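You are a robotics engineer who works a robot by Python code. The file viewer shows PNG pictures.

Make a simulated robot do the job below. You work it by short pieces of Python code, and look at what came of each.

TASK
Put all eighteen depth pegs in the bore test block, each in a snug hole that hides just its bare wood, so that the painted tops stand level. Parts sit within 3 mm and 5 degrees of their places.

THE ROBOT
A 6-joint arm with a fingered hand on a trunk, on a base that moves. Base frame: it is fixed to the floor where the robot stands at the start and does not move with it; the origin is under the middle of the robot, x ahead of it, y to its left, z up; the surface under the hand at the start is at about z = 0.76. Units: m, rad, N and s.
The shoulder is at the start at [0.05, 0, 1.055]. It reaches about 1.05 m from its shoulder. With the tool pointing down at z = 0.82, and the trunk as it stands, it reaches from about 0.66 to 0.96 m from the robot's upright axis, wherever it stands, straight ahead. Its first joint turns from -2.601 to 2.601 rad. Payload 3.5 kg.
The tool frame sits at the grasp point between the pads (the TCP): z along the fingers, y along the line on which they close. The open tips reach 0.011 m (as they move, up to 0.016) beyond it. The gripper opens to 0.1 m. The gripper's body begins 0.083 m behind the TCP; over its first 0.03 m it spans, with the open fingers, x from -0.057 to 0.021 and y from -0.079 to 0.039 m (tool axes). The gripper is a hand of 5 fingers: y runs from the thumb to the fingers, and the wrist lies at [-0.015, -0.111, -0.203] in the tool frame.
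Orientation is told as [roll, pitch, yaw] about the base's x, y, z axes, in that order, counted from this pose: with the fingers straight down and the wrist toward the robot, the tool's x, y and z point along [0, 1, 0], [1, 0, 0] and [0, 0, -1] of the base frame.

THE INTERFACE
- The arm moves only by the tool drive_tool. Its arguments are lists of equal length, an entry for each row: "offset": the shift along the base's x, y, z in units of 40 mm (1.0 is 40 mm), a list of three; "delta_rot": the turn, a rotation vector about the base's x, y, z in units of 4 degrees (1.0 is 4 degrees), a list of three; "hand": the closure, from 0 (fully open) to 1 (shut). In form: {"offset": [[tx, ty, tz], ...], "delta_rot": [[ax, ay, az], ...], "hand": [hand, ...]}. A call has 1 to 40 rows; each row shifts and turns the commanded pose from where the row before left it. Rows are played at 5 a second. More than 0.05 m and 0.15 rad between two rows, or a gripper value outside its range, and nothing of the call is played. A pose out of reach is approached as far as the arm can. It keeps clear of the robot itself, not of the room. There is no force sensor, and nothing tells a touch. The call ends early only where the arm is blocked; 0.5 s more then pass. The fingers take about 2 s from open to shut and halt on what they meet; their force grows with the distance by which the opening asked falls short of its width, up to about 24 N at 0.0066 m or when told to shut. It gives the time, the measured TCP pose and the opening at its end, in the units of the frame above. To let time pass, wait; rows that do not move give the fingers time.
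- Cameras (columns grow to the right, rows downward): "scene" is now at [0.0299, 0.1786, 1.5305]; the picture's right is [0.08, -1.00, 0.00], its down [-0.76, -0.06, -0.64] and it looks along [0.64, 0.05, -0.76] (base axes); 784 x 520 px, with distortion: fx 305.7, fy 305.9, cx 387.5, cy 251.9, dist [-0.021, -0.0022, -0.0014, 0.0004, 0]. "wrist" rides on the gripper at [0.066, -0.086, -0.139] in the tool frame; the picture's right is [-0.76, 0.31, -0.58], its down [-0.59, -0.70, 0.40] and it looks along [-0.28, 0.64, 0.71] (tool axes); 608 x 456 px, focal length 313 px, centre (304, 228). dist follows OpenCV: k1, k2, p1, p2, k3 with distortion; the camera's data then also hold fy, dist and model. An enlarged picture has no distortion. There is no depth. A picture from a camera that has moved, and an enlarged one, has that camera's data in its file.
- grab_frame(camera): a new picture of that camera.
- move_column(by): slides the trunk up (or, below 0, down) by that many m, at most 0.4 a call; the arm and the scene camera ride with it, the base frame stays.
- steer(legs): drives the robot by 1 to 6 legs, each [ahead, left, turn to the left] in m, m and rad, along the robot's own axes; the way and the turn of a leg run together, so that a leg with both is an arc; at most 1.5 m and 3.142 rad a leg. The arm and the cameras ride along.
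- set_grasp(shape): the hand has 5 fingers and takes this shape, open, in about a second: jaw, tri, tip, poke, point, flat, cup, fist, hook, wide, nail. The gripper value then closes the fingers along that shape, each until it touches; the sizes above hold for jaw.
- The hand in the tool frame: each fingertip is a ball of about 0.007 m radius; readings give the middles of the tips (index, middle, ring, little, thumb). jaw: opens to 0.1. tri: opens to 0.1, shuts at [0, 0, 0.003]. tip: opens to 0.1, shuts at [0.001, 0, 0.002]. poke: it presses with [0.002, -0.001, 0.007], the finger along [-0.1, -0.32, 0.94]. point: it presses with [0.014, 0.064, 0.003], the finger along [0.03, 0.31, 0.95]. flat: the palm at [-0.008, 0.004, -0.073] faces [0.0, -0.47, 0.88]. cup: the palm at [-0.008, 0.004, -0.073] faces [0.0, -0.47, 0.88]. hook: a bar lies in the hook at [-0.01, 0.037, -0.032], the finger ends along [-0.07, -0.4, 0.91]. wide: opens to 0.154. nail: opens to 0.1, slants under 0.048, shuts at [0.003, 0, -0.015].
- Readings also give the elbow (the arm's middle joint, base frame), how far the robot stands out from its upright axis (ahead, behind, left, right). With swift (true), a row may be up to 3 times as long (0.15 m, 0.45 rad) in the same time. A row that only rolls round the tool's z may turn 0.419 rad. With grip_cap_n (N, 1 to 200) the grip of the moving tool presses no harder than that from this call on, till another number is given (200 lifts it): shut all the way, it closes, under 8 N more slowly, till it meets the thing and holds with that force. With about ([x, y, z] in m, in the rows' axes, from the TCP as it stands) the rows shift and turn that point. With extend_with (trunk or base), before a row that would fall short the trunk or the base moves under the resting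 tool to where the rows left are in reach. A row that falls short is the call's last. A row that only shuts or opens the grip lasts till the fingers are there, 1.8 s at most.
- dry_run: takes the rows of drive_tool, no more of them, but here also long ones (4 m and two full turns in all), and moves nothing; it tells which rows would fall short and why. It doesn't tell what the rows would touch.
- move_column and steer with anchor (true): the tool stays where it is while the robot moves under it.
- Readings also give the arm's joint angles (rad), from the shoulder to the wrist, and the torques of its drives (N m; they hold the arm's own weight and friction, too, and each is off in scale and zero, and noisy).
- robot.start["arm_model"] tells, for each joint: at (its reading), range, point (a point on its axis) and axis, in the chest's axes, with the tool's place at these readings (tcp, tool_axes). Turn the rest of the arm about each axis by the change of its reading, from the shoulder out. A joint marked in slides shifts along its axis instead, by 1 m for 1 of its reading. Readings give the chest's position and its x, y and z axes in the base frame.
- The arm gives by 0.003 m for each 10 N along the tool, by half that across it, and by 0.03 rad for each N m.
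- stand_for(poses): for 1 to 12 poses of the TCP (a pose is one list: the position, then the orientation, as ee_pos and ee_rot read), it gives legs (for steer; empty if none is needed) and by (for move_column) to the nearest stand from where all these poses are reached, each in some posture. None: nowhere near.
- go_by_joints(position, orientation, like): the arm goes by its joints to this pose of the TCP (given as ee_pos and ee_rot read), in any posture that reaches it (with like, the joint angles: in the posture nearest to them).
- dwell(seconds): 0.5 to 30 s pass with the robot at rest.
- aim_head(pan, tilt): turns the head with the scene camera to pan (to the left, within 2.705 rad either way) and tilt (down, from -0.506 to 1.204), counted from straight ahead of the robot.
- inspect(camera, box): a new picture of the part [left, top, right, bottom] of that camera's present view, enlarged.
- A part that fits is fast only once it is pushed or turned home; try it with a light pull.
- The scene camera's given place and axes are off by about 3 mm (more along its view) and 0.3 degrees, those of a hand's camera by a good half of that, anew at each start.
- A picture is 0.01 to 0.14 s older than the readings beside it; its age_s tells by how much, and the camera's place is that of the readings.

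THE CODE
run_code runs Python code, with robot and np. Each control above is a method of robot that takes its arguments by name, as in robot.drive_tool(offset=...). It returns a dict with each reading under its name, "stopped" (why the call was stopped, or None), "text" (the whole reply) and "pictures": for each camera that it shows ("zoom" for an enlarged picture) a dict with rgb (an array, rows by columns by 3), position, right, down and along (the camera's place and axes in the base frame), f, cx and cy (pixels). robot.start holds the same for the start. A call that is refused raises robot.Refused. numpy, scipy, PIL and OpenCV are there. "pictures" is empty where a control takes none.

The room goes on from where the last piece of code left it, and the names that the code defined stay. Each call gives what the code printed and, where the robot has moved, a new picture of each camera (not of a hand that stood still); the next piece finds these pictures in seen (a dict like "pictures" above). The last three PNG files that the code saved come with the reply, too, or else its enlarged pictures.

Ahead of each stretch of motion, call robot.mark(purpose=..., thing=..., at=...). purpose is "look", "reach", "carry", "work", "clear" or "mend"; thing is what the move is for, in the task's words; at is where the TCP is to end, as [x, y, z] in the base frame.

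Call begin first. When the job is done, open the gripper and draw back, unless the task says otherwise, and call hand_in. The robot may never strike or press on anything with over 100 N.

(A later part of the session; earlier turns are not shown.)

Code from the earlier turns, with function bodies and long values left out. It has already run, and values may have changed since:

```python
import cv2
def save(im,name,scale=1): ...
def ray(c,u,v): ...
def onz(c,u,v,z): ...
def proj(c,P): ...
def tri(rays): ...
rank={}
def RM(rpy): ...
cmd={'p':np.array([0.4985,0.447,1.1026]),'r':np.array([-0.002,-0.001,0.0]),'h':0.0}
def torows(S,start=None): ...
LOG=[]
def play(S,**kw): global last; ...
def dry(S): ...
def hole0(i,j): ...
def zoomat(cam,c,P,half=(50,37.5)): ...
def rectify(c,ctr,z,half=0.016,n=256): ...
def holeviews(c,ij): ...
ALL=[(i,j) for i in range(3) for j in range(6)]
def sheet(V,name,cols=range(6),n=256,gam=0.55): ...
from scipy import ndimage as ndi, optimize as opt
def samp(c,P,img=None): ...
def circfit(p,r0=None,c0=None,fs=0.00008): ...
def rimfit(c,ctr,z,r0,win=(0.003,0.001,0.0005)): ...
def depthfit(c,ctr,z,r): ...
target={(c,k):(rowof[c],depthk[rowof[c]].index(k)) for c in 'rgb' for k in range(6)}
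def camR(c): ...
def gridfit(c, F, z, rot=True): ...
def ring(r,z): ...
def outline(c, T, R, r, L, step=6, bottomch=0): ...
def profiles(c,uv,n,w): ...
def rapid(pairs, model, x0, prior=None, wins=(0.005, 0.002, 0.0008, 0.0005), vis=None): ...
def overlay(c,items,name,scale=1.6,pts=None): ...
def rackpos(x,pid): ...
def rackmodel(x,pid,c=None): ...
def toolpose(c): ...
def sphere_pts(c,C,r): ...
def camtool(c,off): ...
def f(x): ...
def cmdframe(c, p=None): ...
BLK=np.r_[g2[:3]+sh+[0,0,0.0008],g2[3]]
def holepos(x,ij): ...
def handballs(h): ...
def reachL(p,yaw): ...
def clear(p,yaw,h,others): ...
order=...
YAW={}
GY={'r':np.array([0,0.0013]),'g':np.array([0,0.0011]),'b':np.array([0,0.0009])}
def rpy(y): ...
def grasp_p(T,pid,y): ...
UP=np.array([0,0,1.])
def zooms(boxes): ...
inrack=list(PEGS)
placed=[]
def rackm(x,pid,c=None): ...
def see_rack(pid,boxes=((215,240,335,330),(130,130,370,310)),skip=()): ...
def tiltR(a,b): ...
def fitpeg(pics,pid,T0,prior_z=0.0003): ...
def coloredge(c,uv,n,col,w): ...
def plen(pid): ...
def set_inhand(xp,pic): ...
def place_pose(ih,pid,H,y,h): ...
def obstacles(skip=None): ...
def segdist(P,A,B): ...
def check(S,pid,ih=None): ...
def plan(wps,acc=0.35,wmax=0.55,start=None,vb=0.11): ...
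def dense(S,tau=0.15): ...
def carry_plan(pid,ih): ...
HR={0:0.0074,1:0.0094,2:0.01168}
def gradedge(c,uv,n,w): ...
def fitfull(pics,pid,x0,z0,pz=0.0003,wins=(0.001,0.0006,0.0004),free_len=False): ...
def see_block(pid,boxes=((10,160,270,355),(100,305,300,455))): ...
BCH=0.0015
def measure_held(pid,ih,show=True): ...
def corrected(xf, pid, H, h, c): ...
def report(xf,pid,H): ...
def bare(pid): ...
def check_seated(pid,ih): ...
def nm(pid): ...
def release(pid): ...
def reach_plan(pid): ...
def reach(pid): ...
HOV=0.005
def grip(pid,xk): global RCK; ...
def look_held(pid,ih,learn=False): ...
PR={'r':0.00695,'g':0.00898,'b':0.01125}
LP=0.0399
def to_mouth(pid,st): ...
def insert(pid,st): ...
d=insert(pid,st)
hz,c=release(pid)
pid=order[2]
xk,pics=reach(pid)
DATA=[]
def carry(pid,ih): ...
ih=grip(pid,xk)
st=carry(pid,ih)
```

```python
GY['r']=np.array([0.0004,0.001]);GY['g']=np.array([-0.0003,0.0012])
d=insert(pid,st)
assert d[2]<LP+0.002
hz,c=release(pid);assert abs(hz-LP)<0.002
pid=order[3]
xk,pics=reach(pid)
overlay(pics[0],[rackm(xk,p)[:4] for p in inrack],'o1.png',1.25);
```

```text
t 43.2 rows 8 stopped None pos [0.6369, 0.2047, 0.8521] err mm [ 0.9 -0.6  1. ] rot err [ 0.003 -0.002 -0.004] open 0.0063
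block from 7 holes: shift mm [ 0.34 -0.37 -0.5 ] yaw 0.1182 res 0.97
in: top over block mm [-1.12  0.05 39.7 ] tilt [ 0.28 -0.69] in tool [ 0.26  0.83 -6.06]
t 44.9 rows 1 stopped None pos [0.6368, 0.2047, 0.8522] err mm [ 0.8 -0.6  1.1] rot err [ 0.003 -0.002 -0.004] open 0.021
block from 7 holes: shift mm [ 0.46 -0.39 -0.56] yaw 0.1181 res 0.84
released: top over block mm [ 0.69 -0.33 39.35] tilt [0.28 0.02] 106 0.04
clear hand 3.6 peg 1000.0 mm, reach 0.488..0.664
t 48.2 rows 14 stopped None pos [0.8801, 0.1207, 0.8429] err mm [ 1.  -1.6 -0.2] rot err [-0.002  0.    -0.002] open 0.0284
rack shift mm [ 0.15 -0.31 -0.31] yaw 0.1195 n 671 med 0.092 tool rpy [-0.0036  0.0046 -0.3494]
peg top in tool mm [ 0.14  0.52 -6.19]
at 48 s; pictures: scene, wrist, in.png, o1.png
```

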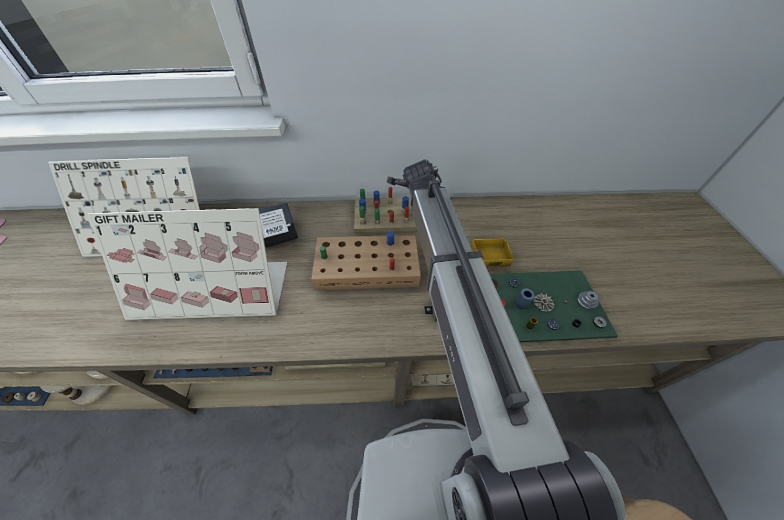

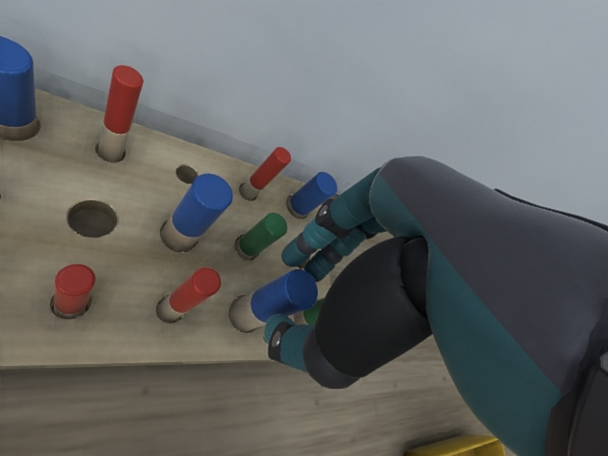

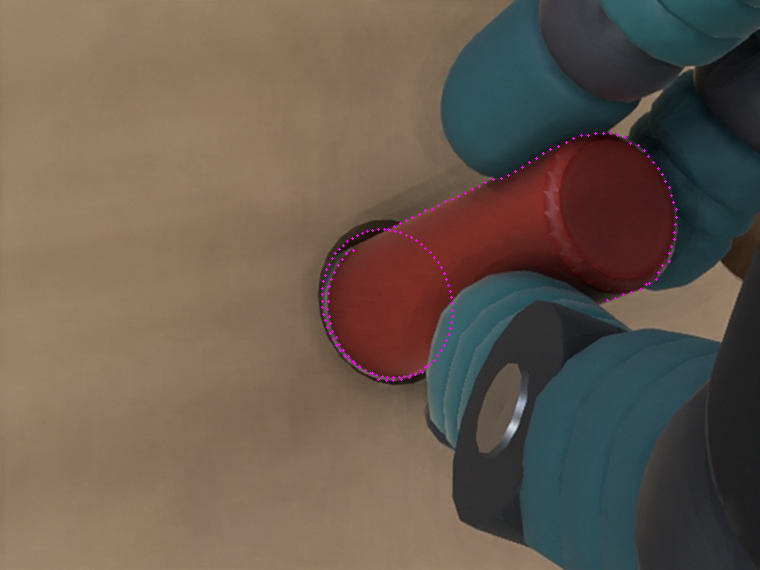

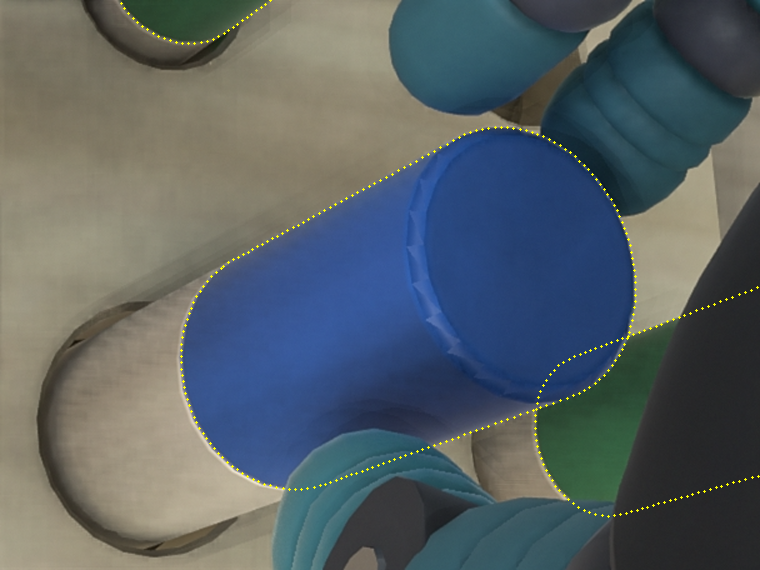

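```python
for p_,r_,l in LOG[-6:]: print(l['time'],l['opening'],l['fingertips'][0],l['fingertips'][1],l['fingertips'][4])
def carry(pid,ih):
    a=ih['a']*[0.25,0.25,1];T=ih['T'].copy();T[:2]=0.4*T[:2]+0.6*GY[pid[0]]
    ihp=dict(T=T,a=a/np.linalg.norm(a))
    S,ph=carry_plan(pid,ihp);m=check(S,pid,ihp);assert m[0]>0.006 and m[1]>0.483 and m[2]<0.809,m
    robot.mark(purpose='carry',thing=nm(pid),at=(ph-(HOV+bare(pid))*UP).tolist())
    r=play(S);inrack.remove(pid);assert r['stopped'] is None
    st=look_held(pid,ih);DATA.append((pid,ih,st['ih']));return st
ih=grip(pid,xk)
st=carry(pid,ih)
```

```text
35.6 0.0225 [0.0095, 0.0179, 0.0048] [-0.0081, 0.018, 0.0035] [0.0, -0.0175, 0.0027]
36.9 0.0117 [0.0085, 0.0093, 0.0027] [-0.0083, 0.0107, 0.0036] [-0.0002, -0.0148, 0.0028]
41.2 0.0099 [0.0085, 0.0103, 0.0035] [-0.0089, 0.0083, 0.0034] [-0.0003, -0.0114, 0.0032]
43.2 0.0063 [0.0092, 0.0091, 0.0025] [-0.009, 0.0088, 0.0041] [-0.0013, -0.0122, 0.0029]
44.9 0.021 [0.0093, 0.0178, 0.0041] [-0.0087, 0.0182, 0.0037] [0.0003, -0.0188, 0.0028]
48.2 0.0284 [0.0082, 0.0217, 0.0042] [-0.0093, 0.0226, 0.005] [0.0007, -0.0217, 0.0029]
t 49.3 rows 1 stopped None pos [0.8799, 0.1188, 0.8431] err mm [ 0.8 -3.5 -0. ] rot err [-0.002  0.    -0.002] open 0.0157
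[0.0085, 0.0151, 0.0037] [-0.0089, 0.014, 0.0035] [0.0002, -0.0175, 0.0033]
gripped: top in tool [ 1.11  0.22 -6.2 ] axis [ 0.006 -0.007 -1.   ] 135 0.054
clear hand 20.2 peg 16.7 mm, reach 0.612..0.667
t 52.8 rows 16 stopped None pos [0.7203, 0.3644, 0.8994] err mm [ 1.5 -1.   0.8] rot err [ 0.     0.004 -0.001] open 0.0163
block from 3 holes: shift mm [-0.37  0.53 -0.08] yaw 0.1196 res 0.59
foot mm [-0.77 -0.07  5.49] top [ 1.54 -0.11 87.36] tilt deg [0.03 1.62]
held: top in tool [ 1.3   1.3  -6.59] axis [ 0.004  0.019 -1.   ] 224 0.034
at 53 s; pictures: scene, wrist, held.png
```

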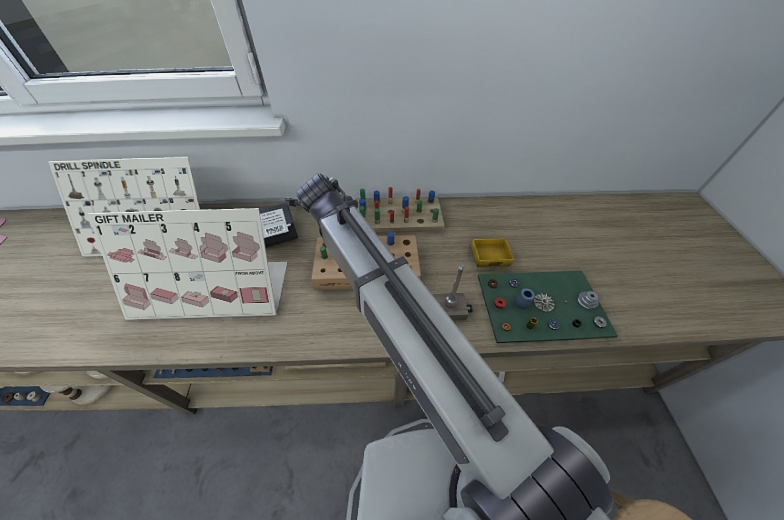

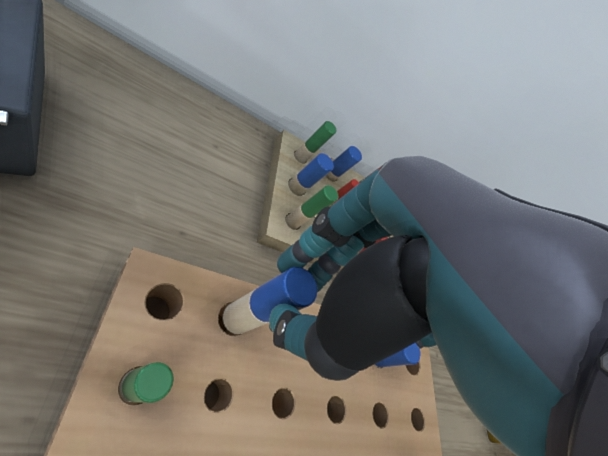

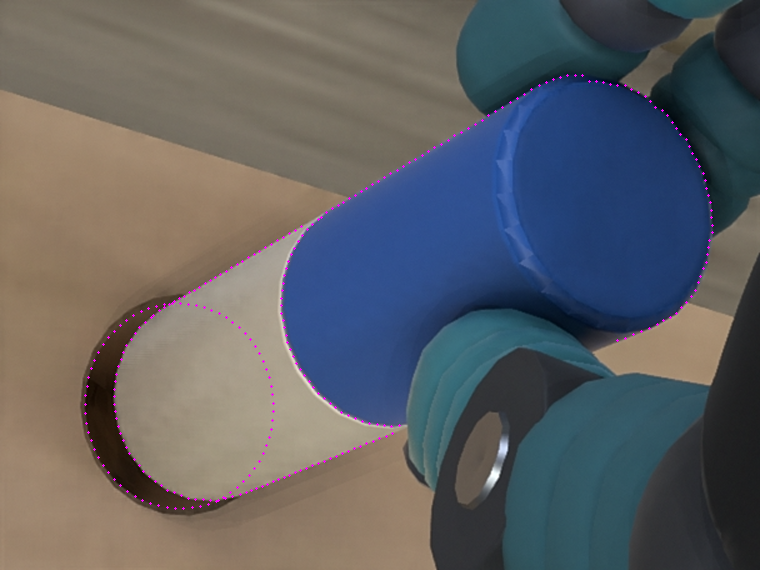

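```python
GY['b']=np.array([0.0009,0.0005])
def cycle():
    global pid,st,xk,ih
    if np.linalg.norm(st['d'][:2])>0.003 or np.linalg.norm(st['xf'][3:5])>np.radians(2.8):
        st=to_mouth(pid,st)
    d=insert(pid,st)
    assert d[2]<LP+0.002,d
    hz,c=release(pid);assert abs(hz-LP)<0.0022,hz
    k=order.index(pid)+1
    if k==len(order): return
    pid=order[k];print('----',pid,rank[pid],'->',target[pid])
    xk,pics=reach(pid)
    ih=grip(pid,xk)
    st=carry(pid,ih)
cycle()
```

```text
t 54.7 rows 7 stopped None pos [0.7193, 0.3653, 0.8507] err mm [ 1.8 -0.2 -0.4] rot err [-0.    -0.    -0.004] open 0.0156
block from 2 holes: shift mm [-0.31  0.52 -0.33] yaw 0.1194 res 0.32
in: top over block mm [-1.27  0.35 39.95] tilt [-0.7  -1.34] in tool [ 1.42  0.06 -6.42]
t 56.4 rows 1 stopped None pos [0.719, 0.3654, 0.8506] err mm [ 1.5 -0.1 -0.5] rot err [-0.    -0.    -0.004] open 0.0288
block from 2 holes: shift mm [ 0.13  0.56 -0.18] yaw 0.1195 res 0.33
released: top over block mm [ 0.8  -0.55 39.67] tilt [-0.01  0.14] 129 0.032
---- ('g', 4) (0, 0) -> (1, 2)
clear hand 4.2 peg 1000.0 mm, reach 0.609..0.693
t 59.3 rows 12 stopped None pos [0.8563, 0.3186, 0.8447] err mm [ 1.7 -2.8  1.6] rot err [-0.002  0.     0.002] open 0.0255
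rack shift mm [-0.04  0.63  0.07] yaw 0.1215 n 410 med 0.079 tool rpy [-0.0034  0.0036  0.0033]
peg top in tool mm [ 0.31  1.14 -6.57]
t 60.4 rows 1 stopped None pos [0.8563, 0.3187, 0.845] err mm [ 1.7 -2.7  1.9] rot err [-0.002  0.    -0.   ] open 0.0136
[0.0092, 0.0124, 0.0029] [-0.0091, 0.0125, 0.0053] [0.0005, -0.0149, 0.0026]
gripped: top in tool [-0.34  0.61 -6.53] axis [-0.017  0.007 -1.   ] 123 0.037
clear hand 16.8 peg 30.1 mm, reach 0.527..0.694
t 63.2 rows 12 stopped None pos [0.6759, 0.3091, 0.8983] err mm [ 1.4 -1.5  0. ] rot err [-0.001  0.001  0.002] open 0.0114
block from 8 holes: shift mm [-0.36  1.21  0.1 ] yaw 0.1197 res 1.06
foot mm [0.39 0.17 4.85] top [ 0.76 -1.01 86.74] tilt deg [0.82 0.26]
held: top in tool [-0.2   1.36 -6.48] axis [-0.021 -0.001 -1.   ] 198 0.023
at 63 s; pictures: scene, wrist, in.png, held.png
```

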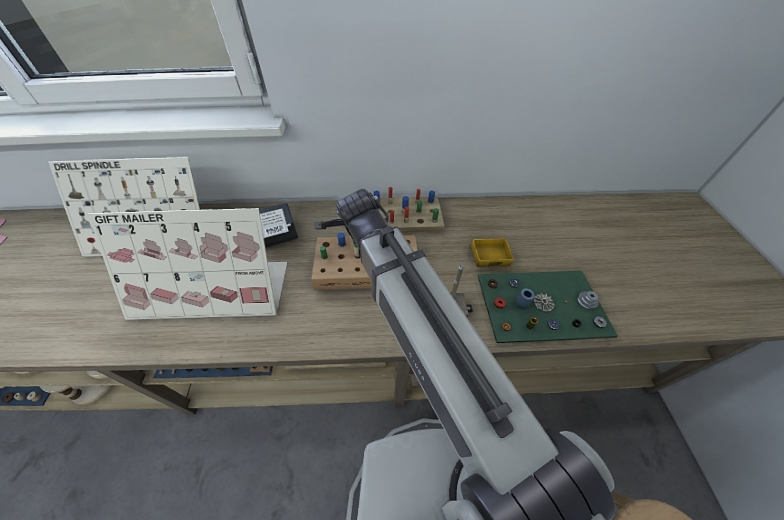

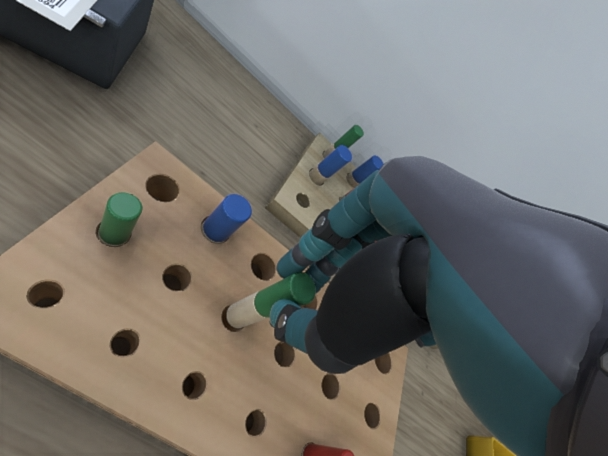

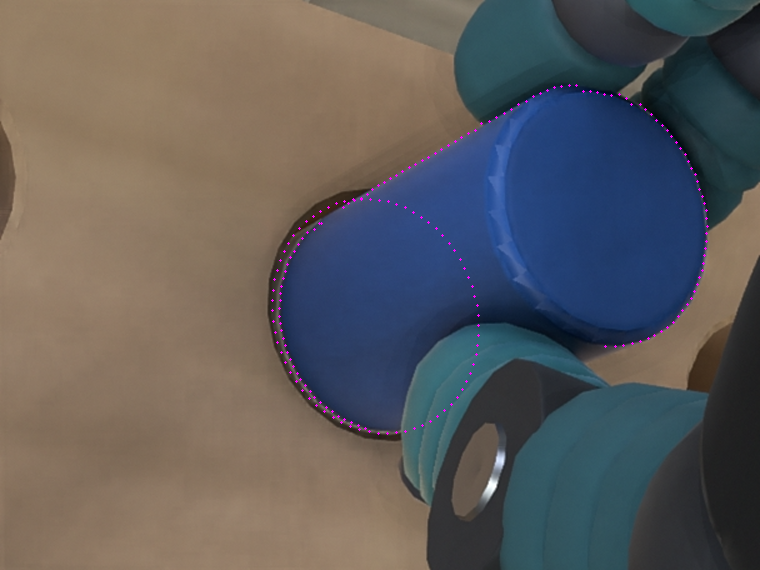

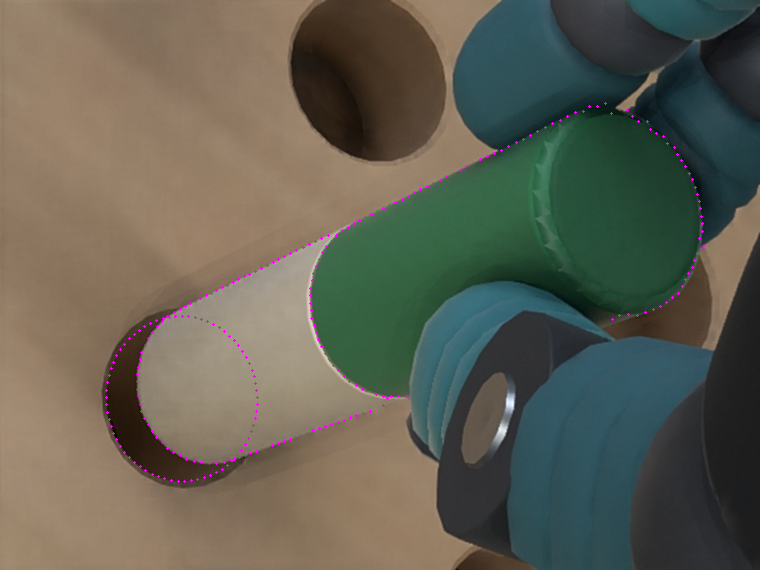

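```python
def ownrim(c,pid,xf,H,r0=None):
    rad=HR[target[pid][0]]+0.0008
    Pm,n=outline(c,xf[:3],tiltR(*xf[3:5]),PR[pid[0]],plen(pid),bottomch=BCH);poly=proj(c,Pm@tiltR(*xf[3:5]).T+xf[:3]).astype(np.float32)
    g=np.log(ndi.gaussian_filter(c['rgb'].astype(float)[...,0],0.8)+25)
    a=np.linspace(0,2*np.pi,120,endpoint=False);D=np.stack([np.cos(a),np.sin(a)],1);ctr=H[:2].copy()
    for w in (0.0016,0.0006,0.0004):
        rs=np.arange(rad-w,rad+w,0.00003)
        P=ctr+rs[None,:,None]*D[:,None,:];P=np.concatenate([P,np.full(P.shape[:2]+(1,),H[2])],-1)
        val,ok=samp(c,P,g);gr=ndi.gaussian_filter1d(val,2,axis=1,order=1)
        k=np.array([ (np.where((x>0.55*x.max())&(x>=np.roll(x,1))&(x>=np.roll(x,-1)))[0][-1:].tolist() or [0])[0] for x in gr])
        Pk=P[np.arange(120),k];uv=proj(c,Pk)
        good=ok.all(1)&(gr.max(1)>0.008)&np.array([cv2.pointPolygonTest(poly,(float(u),float(v)),True)<-4 for u,v in uv])
        if good.sum()<20: return None
        ctr,rr,e=circfit(Pk[good,:2],r0=rad,c0=ctr,fs=w/8)
    return ctr,circfit(Pk[good,:2],c0=ctr)[1]-rad,(np.abs(e)<0.00012).sum()
o=ownrim(st['c'],pid,st['xf'],st['H']);print((o[0]-st['H'][:2])*1e3,o[1:])
HANDPOLY=np.array([(262,335),(270,305),(275,255),(320,200),(385,155),(440,150),(608,210),(608,456),(490,456),(425,345),(345,395),(300,375)],np.float32)
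def see_block(pid,boxes=None,own=None):
    base=cmdframe(robot.grab_frame(camera='wrist')['pictures']['wrist']);M=[];cand=[]
    for ij in ALL:
        if ij==target[pid] or ij in [target[q] for q in placed]: continue
        Hh=holepos(BLK,ij)-0.0008*UP;u,v=proj(base,Hh)
        if 5<u<603 and 5<v<451 and cv2.pointPolygonTest(HANDPOLY,(float(u),float(v)),True)<-6: cand.append((np.linalg.norm(Hh-holepos(BLK,target[pid])),ij))
    for _,ij in sorted(cand)[:5]:
        Hh=holepos(BLK,ij)-0.0008*UP;c=cmdframe(zoomat('wrist',base,Hh))
        o=rimfit(c,Hh[:2],Hh[2],HR[ij[0]],win=(0.002,0.0008,0.0005))
        if o is not None and o[2]>0.6 and abs(o[1]-HR[ij[0]])<0.0003: M.append((ij,np.r_[o[0],Hh[2]]-c['position'],c['position'],0.0008,0.05))
    if own is not None:
        c,xf=own;Hh=holepos(BLK,target[pid]);o=ownrim(c,pid,xf,Hh)
        if o is not None and o[2]>=25: M.append((target[pid],np.r_[o[0],Hh[2]]-c['position'],c['position'],0,0.08))
        print('own rim',None if o is None else (((o[0]-Hh[:2])*1e3).round(2),round(o[1]*1e3,2),o[2]))
    def f(x):
        out=[]
        for ij,D,cp,dz,sg in M:
            Q=holepos(x,ij)-dz*UP-cp;out+=list((Q[:2]/Q[2]-D[:2]/D[2])*D[2]*1e3/sg)
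        return np.r_[out,(x-BLK)/np.array([1e-3,1e-3,4e-4,1.5e-3])]
    o=opt.least_squares(f,BLK,x_scale=1e-3,loss='soft_l1')
    print('block from',len(M),'holes: shift mm',((holepos(o.x,target[pid])-holepos(BLK,target[pid]))*1e3).round(2),'yaw',o.x[3].round(4),'res',np.abs(o.fun[:-4]).max().round(2) if M else None)
    return o.x,len(M)
BLK[3]=0.1194;BLK[1]+=0.0002;BLK[2]-=0.0001
def look_held(pid,ih,learn=False):
    xf,pics,obs,n_,md=measure_held(pid,ih);xb,nb=see_block(pid,own=(pics[0],xf));H=holepos(xb,target[pid]);d=report(xf,pid,H)
    ih2=set_inhand(xf,pics[0]);print('held: top in tool',(ih2['T']*1e3).round(2),'axis',ih2['a'].round(3),n_,round(md,3))
    im=overlay(pics[0],[],None,1.25,np.vstack([proj(pics[0],ring(HR[target[pid][0]]+0.0008,0)+H)]+[o[3] for o in obs]));save(im,'held.png')
    return dict(xf=xf,H=H,ih=ih2,d=d,n=n_,md=md,nb=nb,c=pics[0])
st=look_held(pid,ih)
```

```text
[-0.01807505 -0.00120637] (np.float64(2.1887911164537865e-06), np.int64(71))
own rim (array([-0.28,  0.97]), np.float64(0.01), np.int64(71))
block from 6 holes: shift mm [-0.33  1.    0.14] yaw 0.12 res 0.42
foot mm [0.39 0.18 4.89] top [ 0.77 -1.   86.78] tilt deg [0.82 0.27]
held: top in tool [-0.21  1.38 -6.45] axis [-0.021 -0.001 -1.   ] 197 0.023
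at 63 s; pictures: held.png
```

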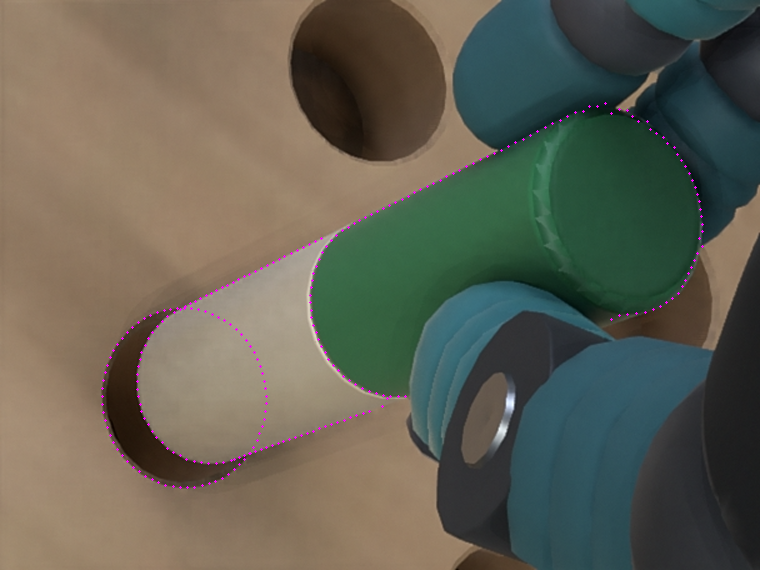

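```python
cycle()
```

```text
t 64.9 rows 7 stopped None pos [0.6757, 0.3103, 0.8518] err mm [ 1.9 -1.2  0.4] rot err [0.003 0.004 0.003] open 0.0114
block from 5 holes: shift mm [-0.26  0.74 -0.86] yaw 0.119 res 0.36
in: top over block mm [ 0.38  0.03 40.32] tilt [0.24 0.37] in tool [-0.49  1.77 -5.88]
t 66.6 rows 1 stopped None pos [0.6756, 0.3103, 0.852] err mm [ 1.8 -1.2  0.6] rot err [0.003 0.004 0.001] open 0.0252
block from 5 holes: shift mm [-0.17  0.7  -1.05] yaw 0.1191 res 0.38
released: top over block mm [ 0.3  -0.16 39.05] tilt [0.17 0.35] 114 0.035
---- ('r', 4) (2, 2) -> (0, 0)
clear hand 4.2 peg 1000.0 mm, reach 0.525..0.767
t 70.3 rows 16 stopped None pos [0.9691, 0.2319, 0.8423] err mm [ 2.9 -1.2 -0.8] rot err [-0.004 -0.    -0.004] open 0.0211
rack shift mm [-0.95  0.95  0.75] yaw 0.1211 n 547 med 0.084 tool rpy [-0.0032  0.0049  0.3502]
peg top in tool mm [ 1.59  0.4  -7.26]
t 71.6 rows 2 stopped None pos [0.9683, 0.2318, 0.8433] err mm [ 3.1 -2.2  0.2] rot err [-0.004 -0.    -0.004] open 0.0074
[0.0087, 0.0132, 0.0031] [-0.0086, 0.0069, 0.0042] [-0.0002, -0.0105, 0.0022]
gripped: top in tool [ 3.64  1.84 -7.28] axis [ 0.041  0.031 -0.999] 111 0.038
clear hand 14.0 peg 18.0 mm, reach 0.530..0.770
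t 76.1 rows 20 stopped None pos [0.6155, 0.4005, 0.8984] err mm [ 1.4 -1.5  1. ] rot err [ 0.    -0.003 -0.006] open 0.0036
own rim (array([0.45, 0.8 ]), np.float64(0.01), np.int64(71))
block from 3 holes: shift mm [ 0.69  0.82 -0.55] yaw 0.119 res 0.34
foot mm [-0.99  0.53  5.51] top [-1.91  0.4  87.41] tilt deg [ 0.09 -0.65]
held: top in tool [ 3.44  1.31 -7.23] axis [ 0.018 -0.003 -1.   ] 175 0.035
at 76 s; pictures: scene, wrist, in.png, held.png
```

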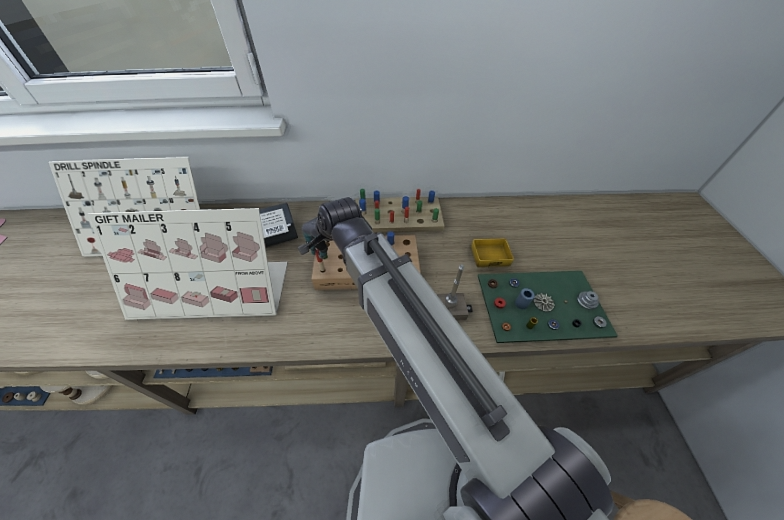

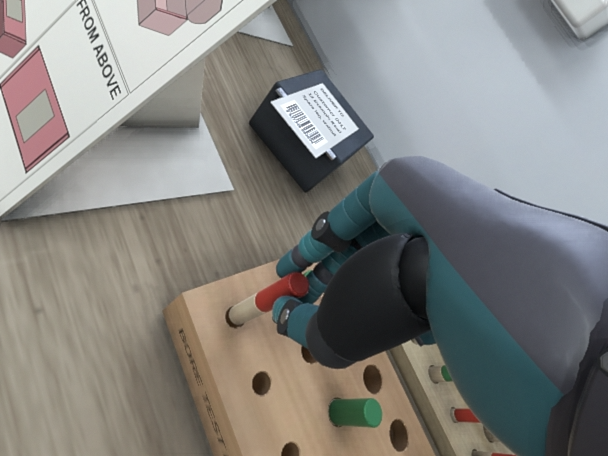

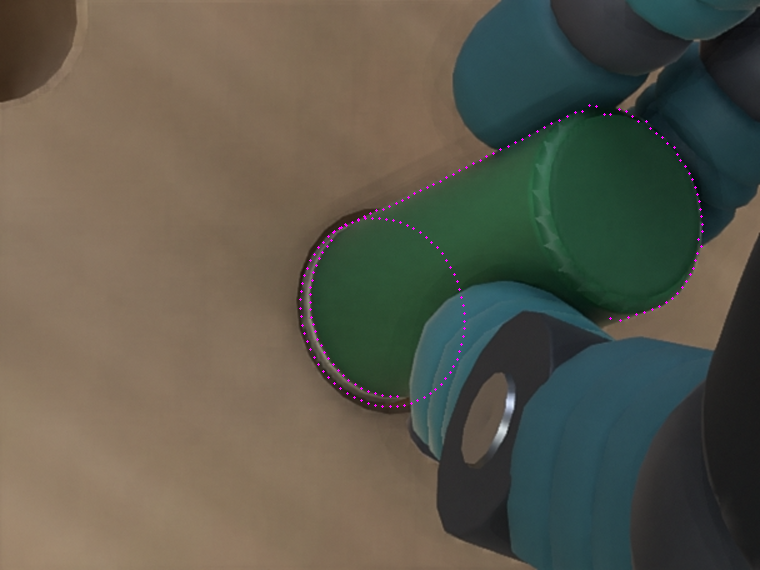

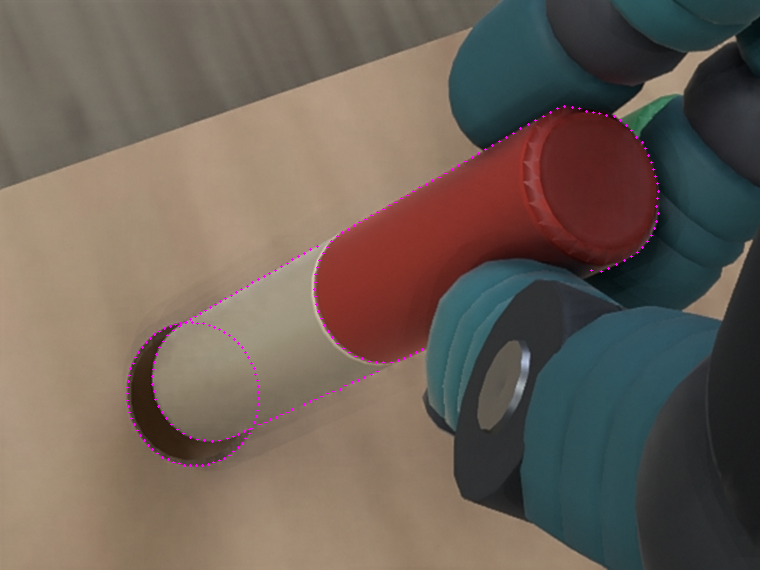

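```python
GY['r']=np.array([-0.0002,0.001])
cycle()
```

```text
t 77.7 rows 7 stopped None pos [0.6172, 0.4002, 0.8514] err mm [ 1.2 -1.4  1.5] rot err [-0.001 -0.002  0.003] open 0.0046
block from 2 holes: shift mm [-0.75  0.65 -0.81] yaw 0.1196 res 0.12
in: top over block mm [ 1.48  0.01 40.42] tilt [0.36 1.41] in tool [ 3.26  1.27 -7.5 ]
t 79.4 rows 1 stopped None pos [0.6174, 0.4002, 0.8511] err mm [ 1.4 -1.4  1.2] rot err [-0.001 -0.002  0.003] open 0.0189
block from 3 holes: shift mm [-1.03  0.67 -0.54] yaw 0.1202 res 0.97
released: top over block mm [ 0.24  0.59 38.89] tilt [0.01 0.27] 100 0.03
---- ('b', 3) (1, 3) -> (2, 0)
clear hand 3.8 peg 1000.0 mm, reach 0.529..0.747
t 83.3 rows 18 stopped None pos [0.9262, 0.175, 0.8374] err mm [ 2.7 -2.4  0.2] rot err [ 0.    -0.002  0.004] open 0.03
rack shift mm [-0.8   0.76  0.28] yaw 0.1192 n 620 med 0.088 tool rpy [0.0009 0.0007 0.8759]
peg top in tool mm [ 2.01  0.57 -6.78]
t 84.6 rows 2 stopped None pos [0.9236, 0.1778, 0.8375] err mm [ 0.9 -0.4  0.3] rot err [ 0.    -0.002  0.004] open 0.0182
[0.0096, 0.0137, 0.0024] [-0.0089, 0.0162, 0.004] [-0.0001, -0.0191, 0.0029]
gripped: top in tool [ 0.38 -0.22 -6.7 ] axis [ 0.007 -0.012 -1.   ] 132 0.03
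clear hand 12.6 peg 17.8 mm, reach 0.623..0.749
t 88.7 rows 18 stopped None pos [0.7145, 0.414, 0.892] err mm [ 0.9 -1.3 -0. ] rot err [ 0.001  0.    -0.   ] open 0.0165
own rim (array([-0.09,  0.52]), np.float64(0.02), np.int64(67))
block from 2 holes: shift mm [-0.1   0.48  0.07] yaw 0.1202 res 0.34
foot mm [ 1.42 -1.93  4.98] top [ 1.73 -0.1  80.86] tilt deg [-1.38  0.23]
held: top in tool [-0.31  1.52 -6.74] axis [ 0.015  0.013 -1.   ] 207 0.038
at 89 s; pictures: scene, wrist, in.png, held.png
```

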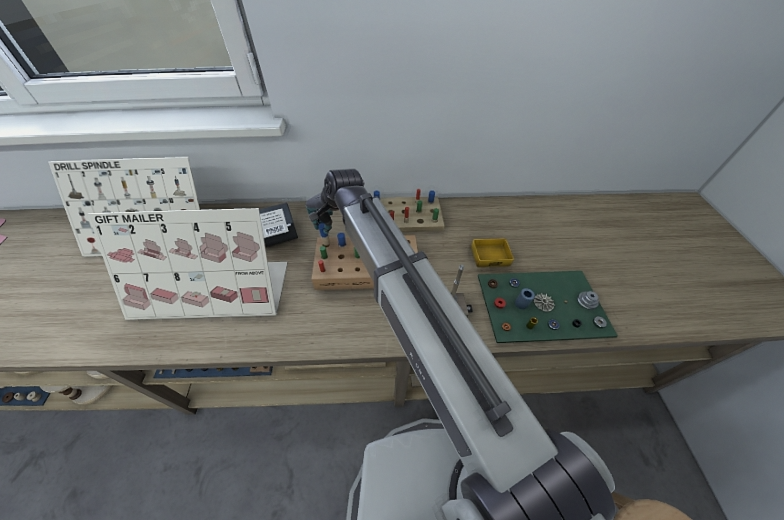

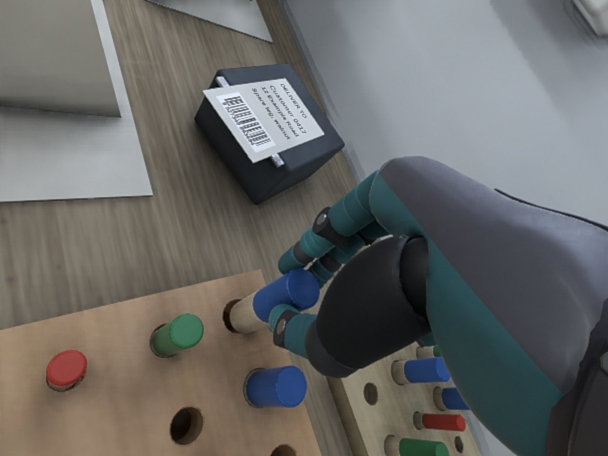

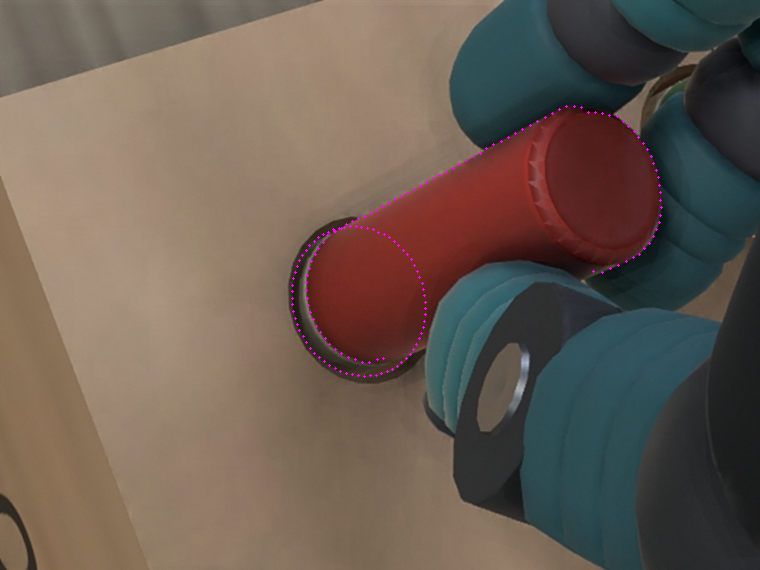

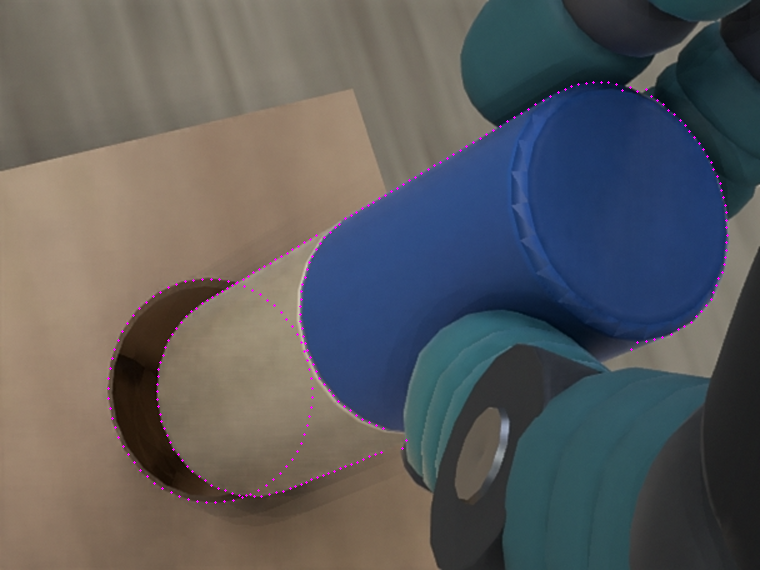

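```python
sz=zoomat('scene',seen['scene'],cmd['p']+0.01*UP,half=(30,22));save(sz['rgb'],'o2.png',1.6)
wz=cmdframe(robot.inspect(camera='wrist',box=[250,290,360,390])['pictures']['zoom'])
Rt=wz['Rt'];B=handballs(0.81)
pts=np.vstack([sphere_pts(wz,cmd['p']+Rt@b_[:3],b_[3]) for b_ in B[:4]]);overlay(wz,[],'o1.png',1.6,pts)
xs=np.array([-0.001,0.001,0.002])
pts=np.vstack([sphere_pts(sz,cmd['p']+Rt@b_[:3]+xs,b_[3]) for b_ in B]);overlay(sz,[],'o3.png',1.6,pts);
```

```text
at 89 s; pictures: o2.png, o1.png, o3.png
```

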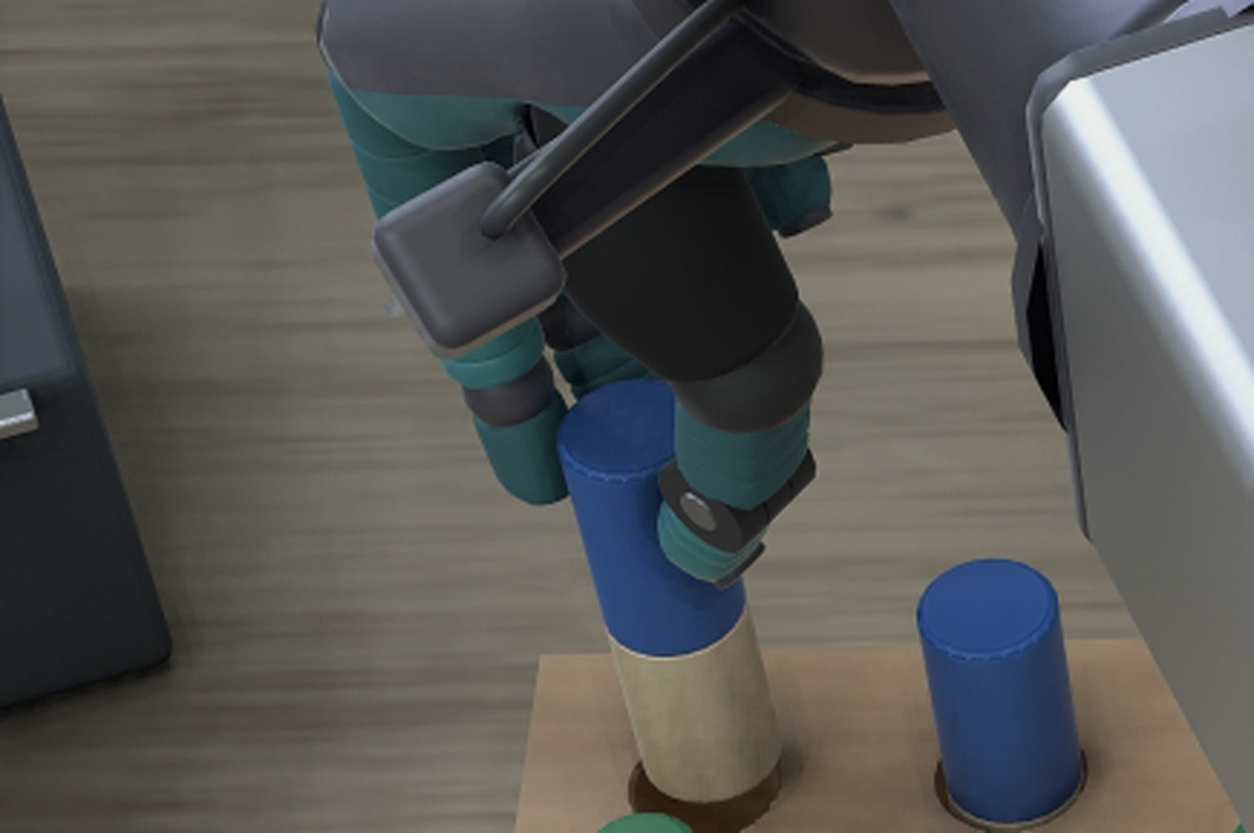

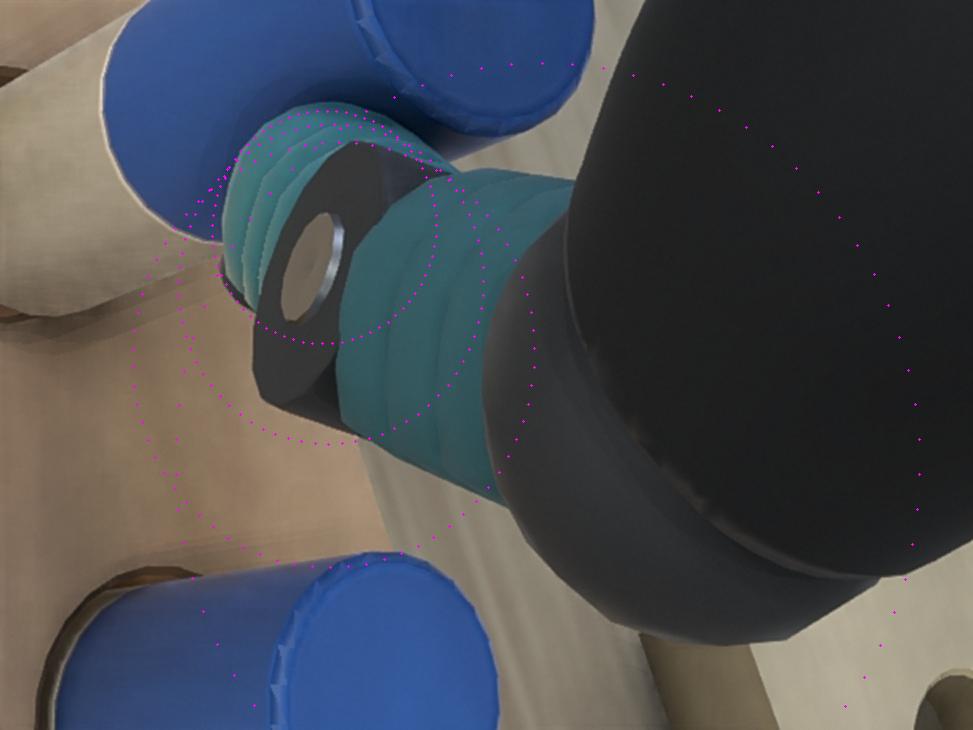

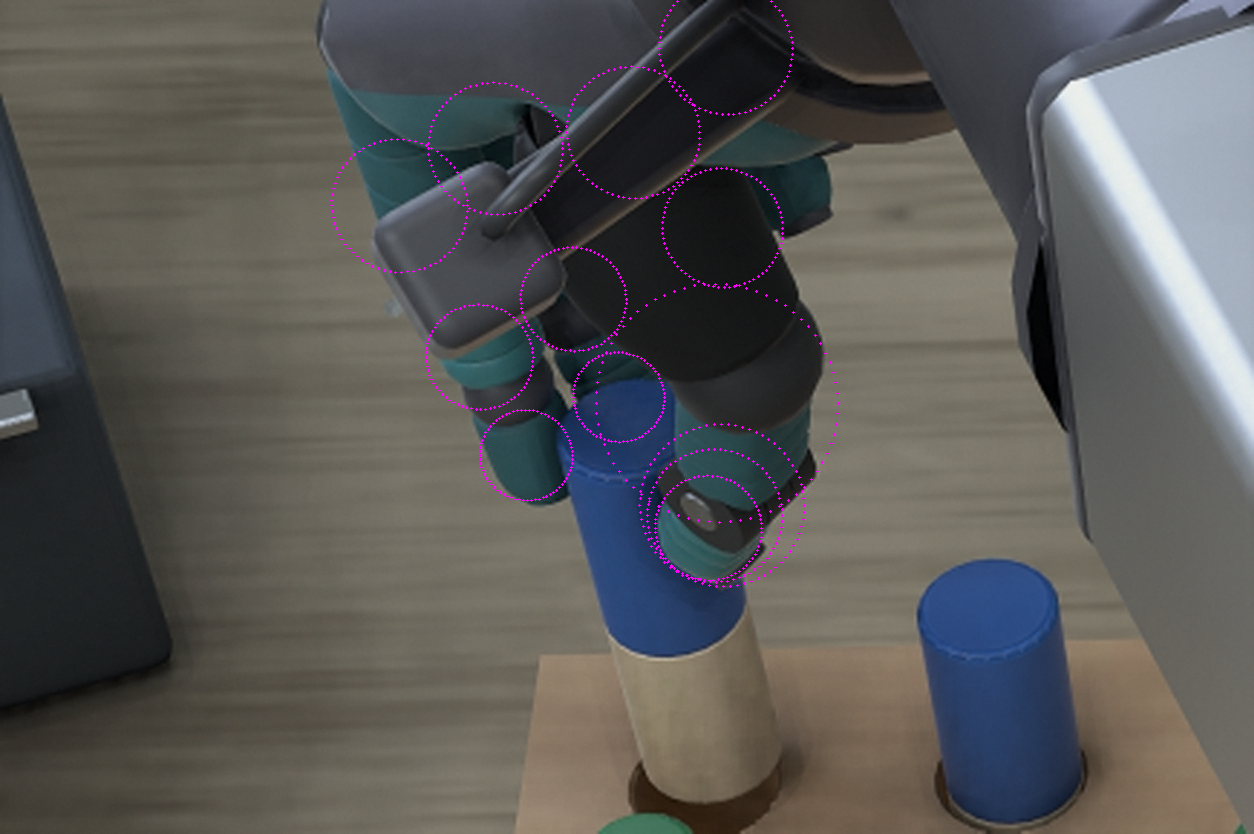

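```python
cycle()
```

```text
t 90.4 rows 6 stopped None pos [0.7132, 0.4142, 0.8504] err mm [ 1.3 -1.4 -0.6] rot err [-0.001 -0.    -0.   ] open 0.0188
block from 1 holes: shift mm [ 0.04  0.93 -0.02] yaw 0.1194 res 0.03
in: top over block mm [-0.41 -0.34 40.45] tilt [-0.21 -0.35] in tool [-0.05  1.43 -7.2 ]
t 91.9 rows 1 stopped None pos [0.7136, 0.4141, 0.8501] err mm [ 1.7 -1.5 -0.9] rot err [-0.001 -0.    -0.   ] open 0.0309
block from 1 holes: shift mm [-0.34  0.94 -0.04] yaw 0.1194 res 0.03
released: top over block mm [ 0.11 -0.43 39.75] tilt [-0.02  0.12] 109 0.026
---- ('g', 3) (2, 0) -> (1, 4)
clear hand 4.4 peg 1000.0 mm, reach 0.620..0.796
t 95.5 rows 16 stopped None pos [0.9562, 0.3308, 0.8375] err mm [ 2.6 -3.2  0.2] rot err [-0.    -0.002  0.   ] open 0.0275
rack shift mm [-0.26  0.36  0.28] yaw 0.1207 n 389 med 0.102 tool rpy [-0.0015  0.0021 -0.1719]
peg top in tool mm [-0.    0.86 -6.78]
t 96.8 rows 1 stopped None pos [0.9562, 0.3309, 0.838] err mm [ 2.6 -3.1  0.7] rot err [-0.    -0.002  0.   ] open 0.0108
[0.0081, 0.0132, 0.0042] [-0.0085, 0.0127, 0.0039] [0.0003, -0.0135, 0.0034]
gripped: top in tool [-0.45  1.33 -6.31] axis [-0.004  0.003 -1.   ] 121 0.055
clear hand 9.6 peg 16.3 mm, reach 0.545..0.798
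t 100.9 rows 18 stopped None pos [0.6872, 0.2108, 0.892] err mm [ 0.6 -1.7 -0.4] rot err [-0.004  0.002  0.002] open 0.0129
own rim (array([0.32, 0.3 ]), np.float64(0.02), np.int64(69))
block from 6 holes: shift mm [0.3  0.33 0.13] yaw 0.1202 res 0.74
foot mm [-0.46  1.66  5.12] top [ 0.41 -1.27 80.96] tilt deg [2.22 0.66]
held: top in tool [-0.66  2.37 -6.51] axis [-0.029  0.03  -0.999] 194 0.023
at 101 s; pictures: scene, wrist, in.png, held.png
```

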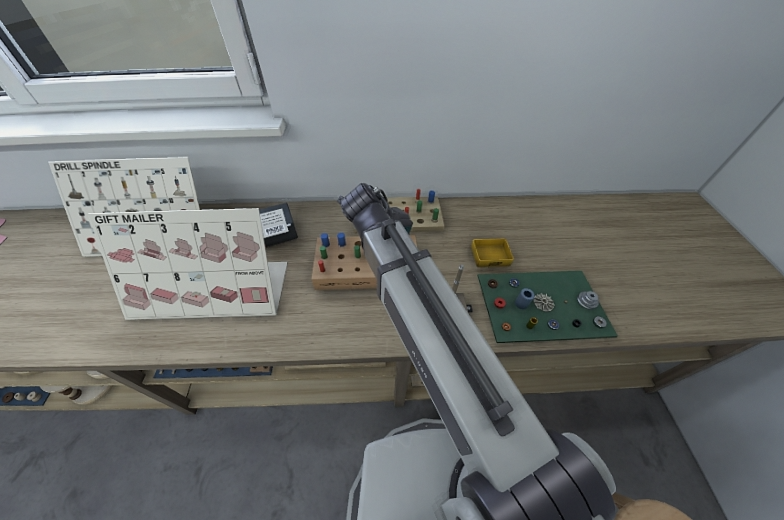

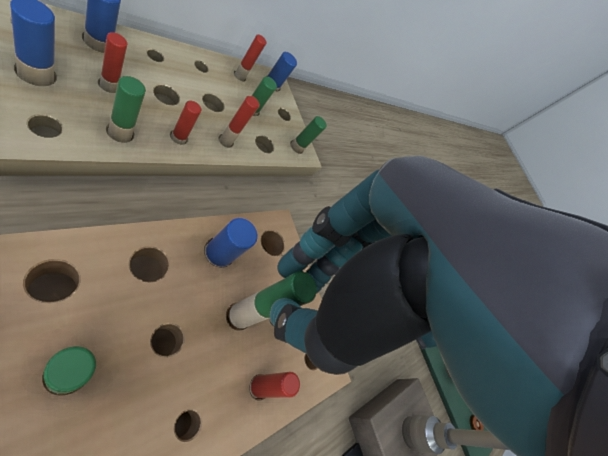

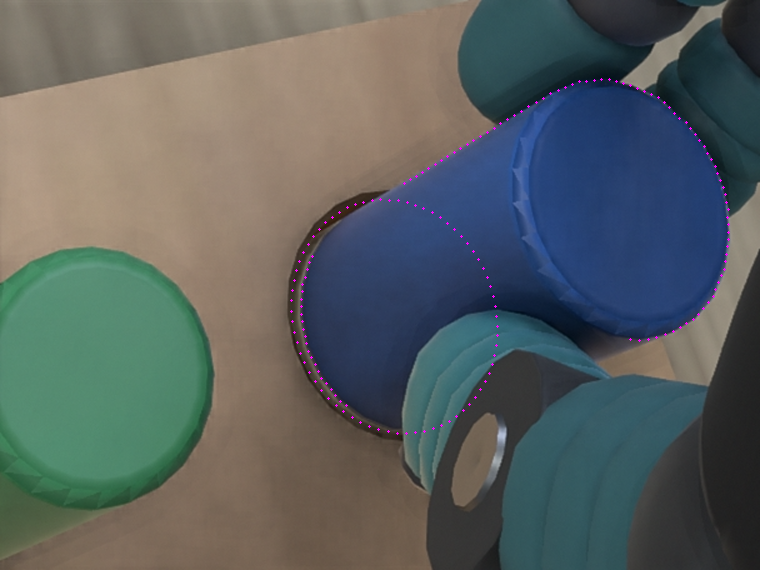

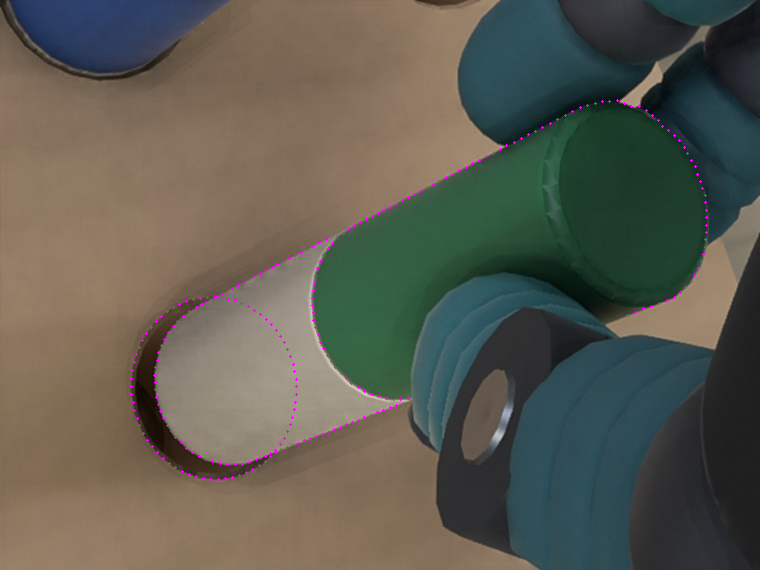

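```python
YAW['r',3]=(np.radians(-42),np.radians(-52))
cycle()
```

```text
t 102.6 rows 6 stopped None pos [0.6885, 0.2121, 0.8532] err mm [ 2.2 -1.4  1.9] rot err [-0.001 -0.005  0.   ] open 0.0038
block from 4 holes: shift mm [0.09 0.39 0.12] yaw 0.1198 res 0.16
in: top over block mm [ 0.16 -0.05 39.93] tilt [0. 0.] in tool [-0.66  2.37 -6.51]
t 103.8 rows 1 stopped None pos [0.6885, 0.2121, 0.8533] err mm [ 2.2 -1.4  2. ] rot err [-0.001 -0.005  0.   ] open 0.0216
block from 4 holes: shift mm [ 0.14  0.36 -0.08] yaw 0.1198 res 0.15
released: top over block mm [ 0.   0.  39.9] tilt [0. 0.] 5 0.0
---- ('r', 3) (0, 3) -> (0, 5)
clear hand 4.0 peg 1000.0 mm, reach 0.543..0.700
t 106.9 rows 13 stopped None pos [0.8741, 0.1718, 0.8368] err mm [ 1.5 -1.8 -0.5] rot err [-0.002 -0.006  0.001] open 0.0201
rack shift mm [ 0.19 -0.17  0.37] yaw 0.119 n 406 med 0.088 tool rpy [-0.003  -0.0016 -0.732 ]
peg top in tool mm [-0.22  1.27 -6.87]
t 108.0 rows 1 stopped None pos [0.8741, 0.1718, 0.8371] err mm [ 1.5 -1.8 -0.2] rot err [-0.    -0.006 -0.   ] open 0.0037
[0.009, 0.0078, 0.0013] [-0.0074, 0.009, 0.0048] [-0.0004, -0.0127, 0.003]
gripped: top in tool [-0.05 -0.61 -6.83] axis [-0.001 -0.015 -1.   ] 87 0.059
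Traceback (most recent call last):
  File "code44", line 2, in <module>
    cycle()
    ~~~~~^^
  File "code38", line 14, in cycle
    ih=grip(pid,xk)
  File "code32", line 17, in grip
    assert abs(r['opening']-(2*PR[pid[0]]-0.006))<0.004 and len(e)>50
           ^^^^^^^^^^^^^^^^^^^^^^^^^^^^^^^^^^^^^^^^^^^^^^^^^^^^^^^^^^
AssertionError
at 108 s; pictures: scene, wrist, in.png
```

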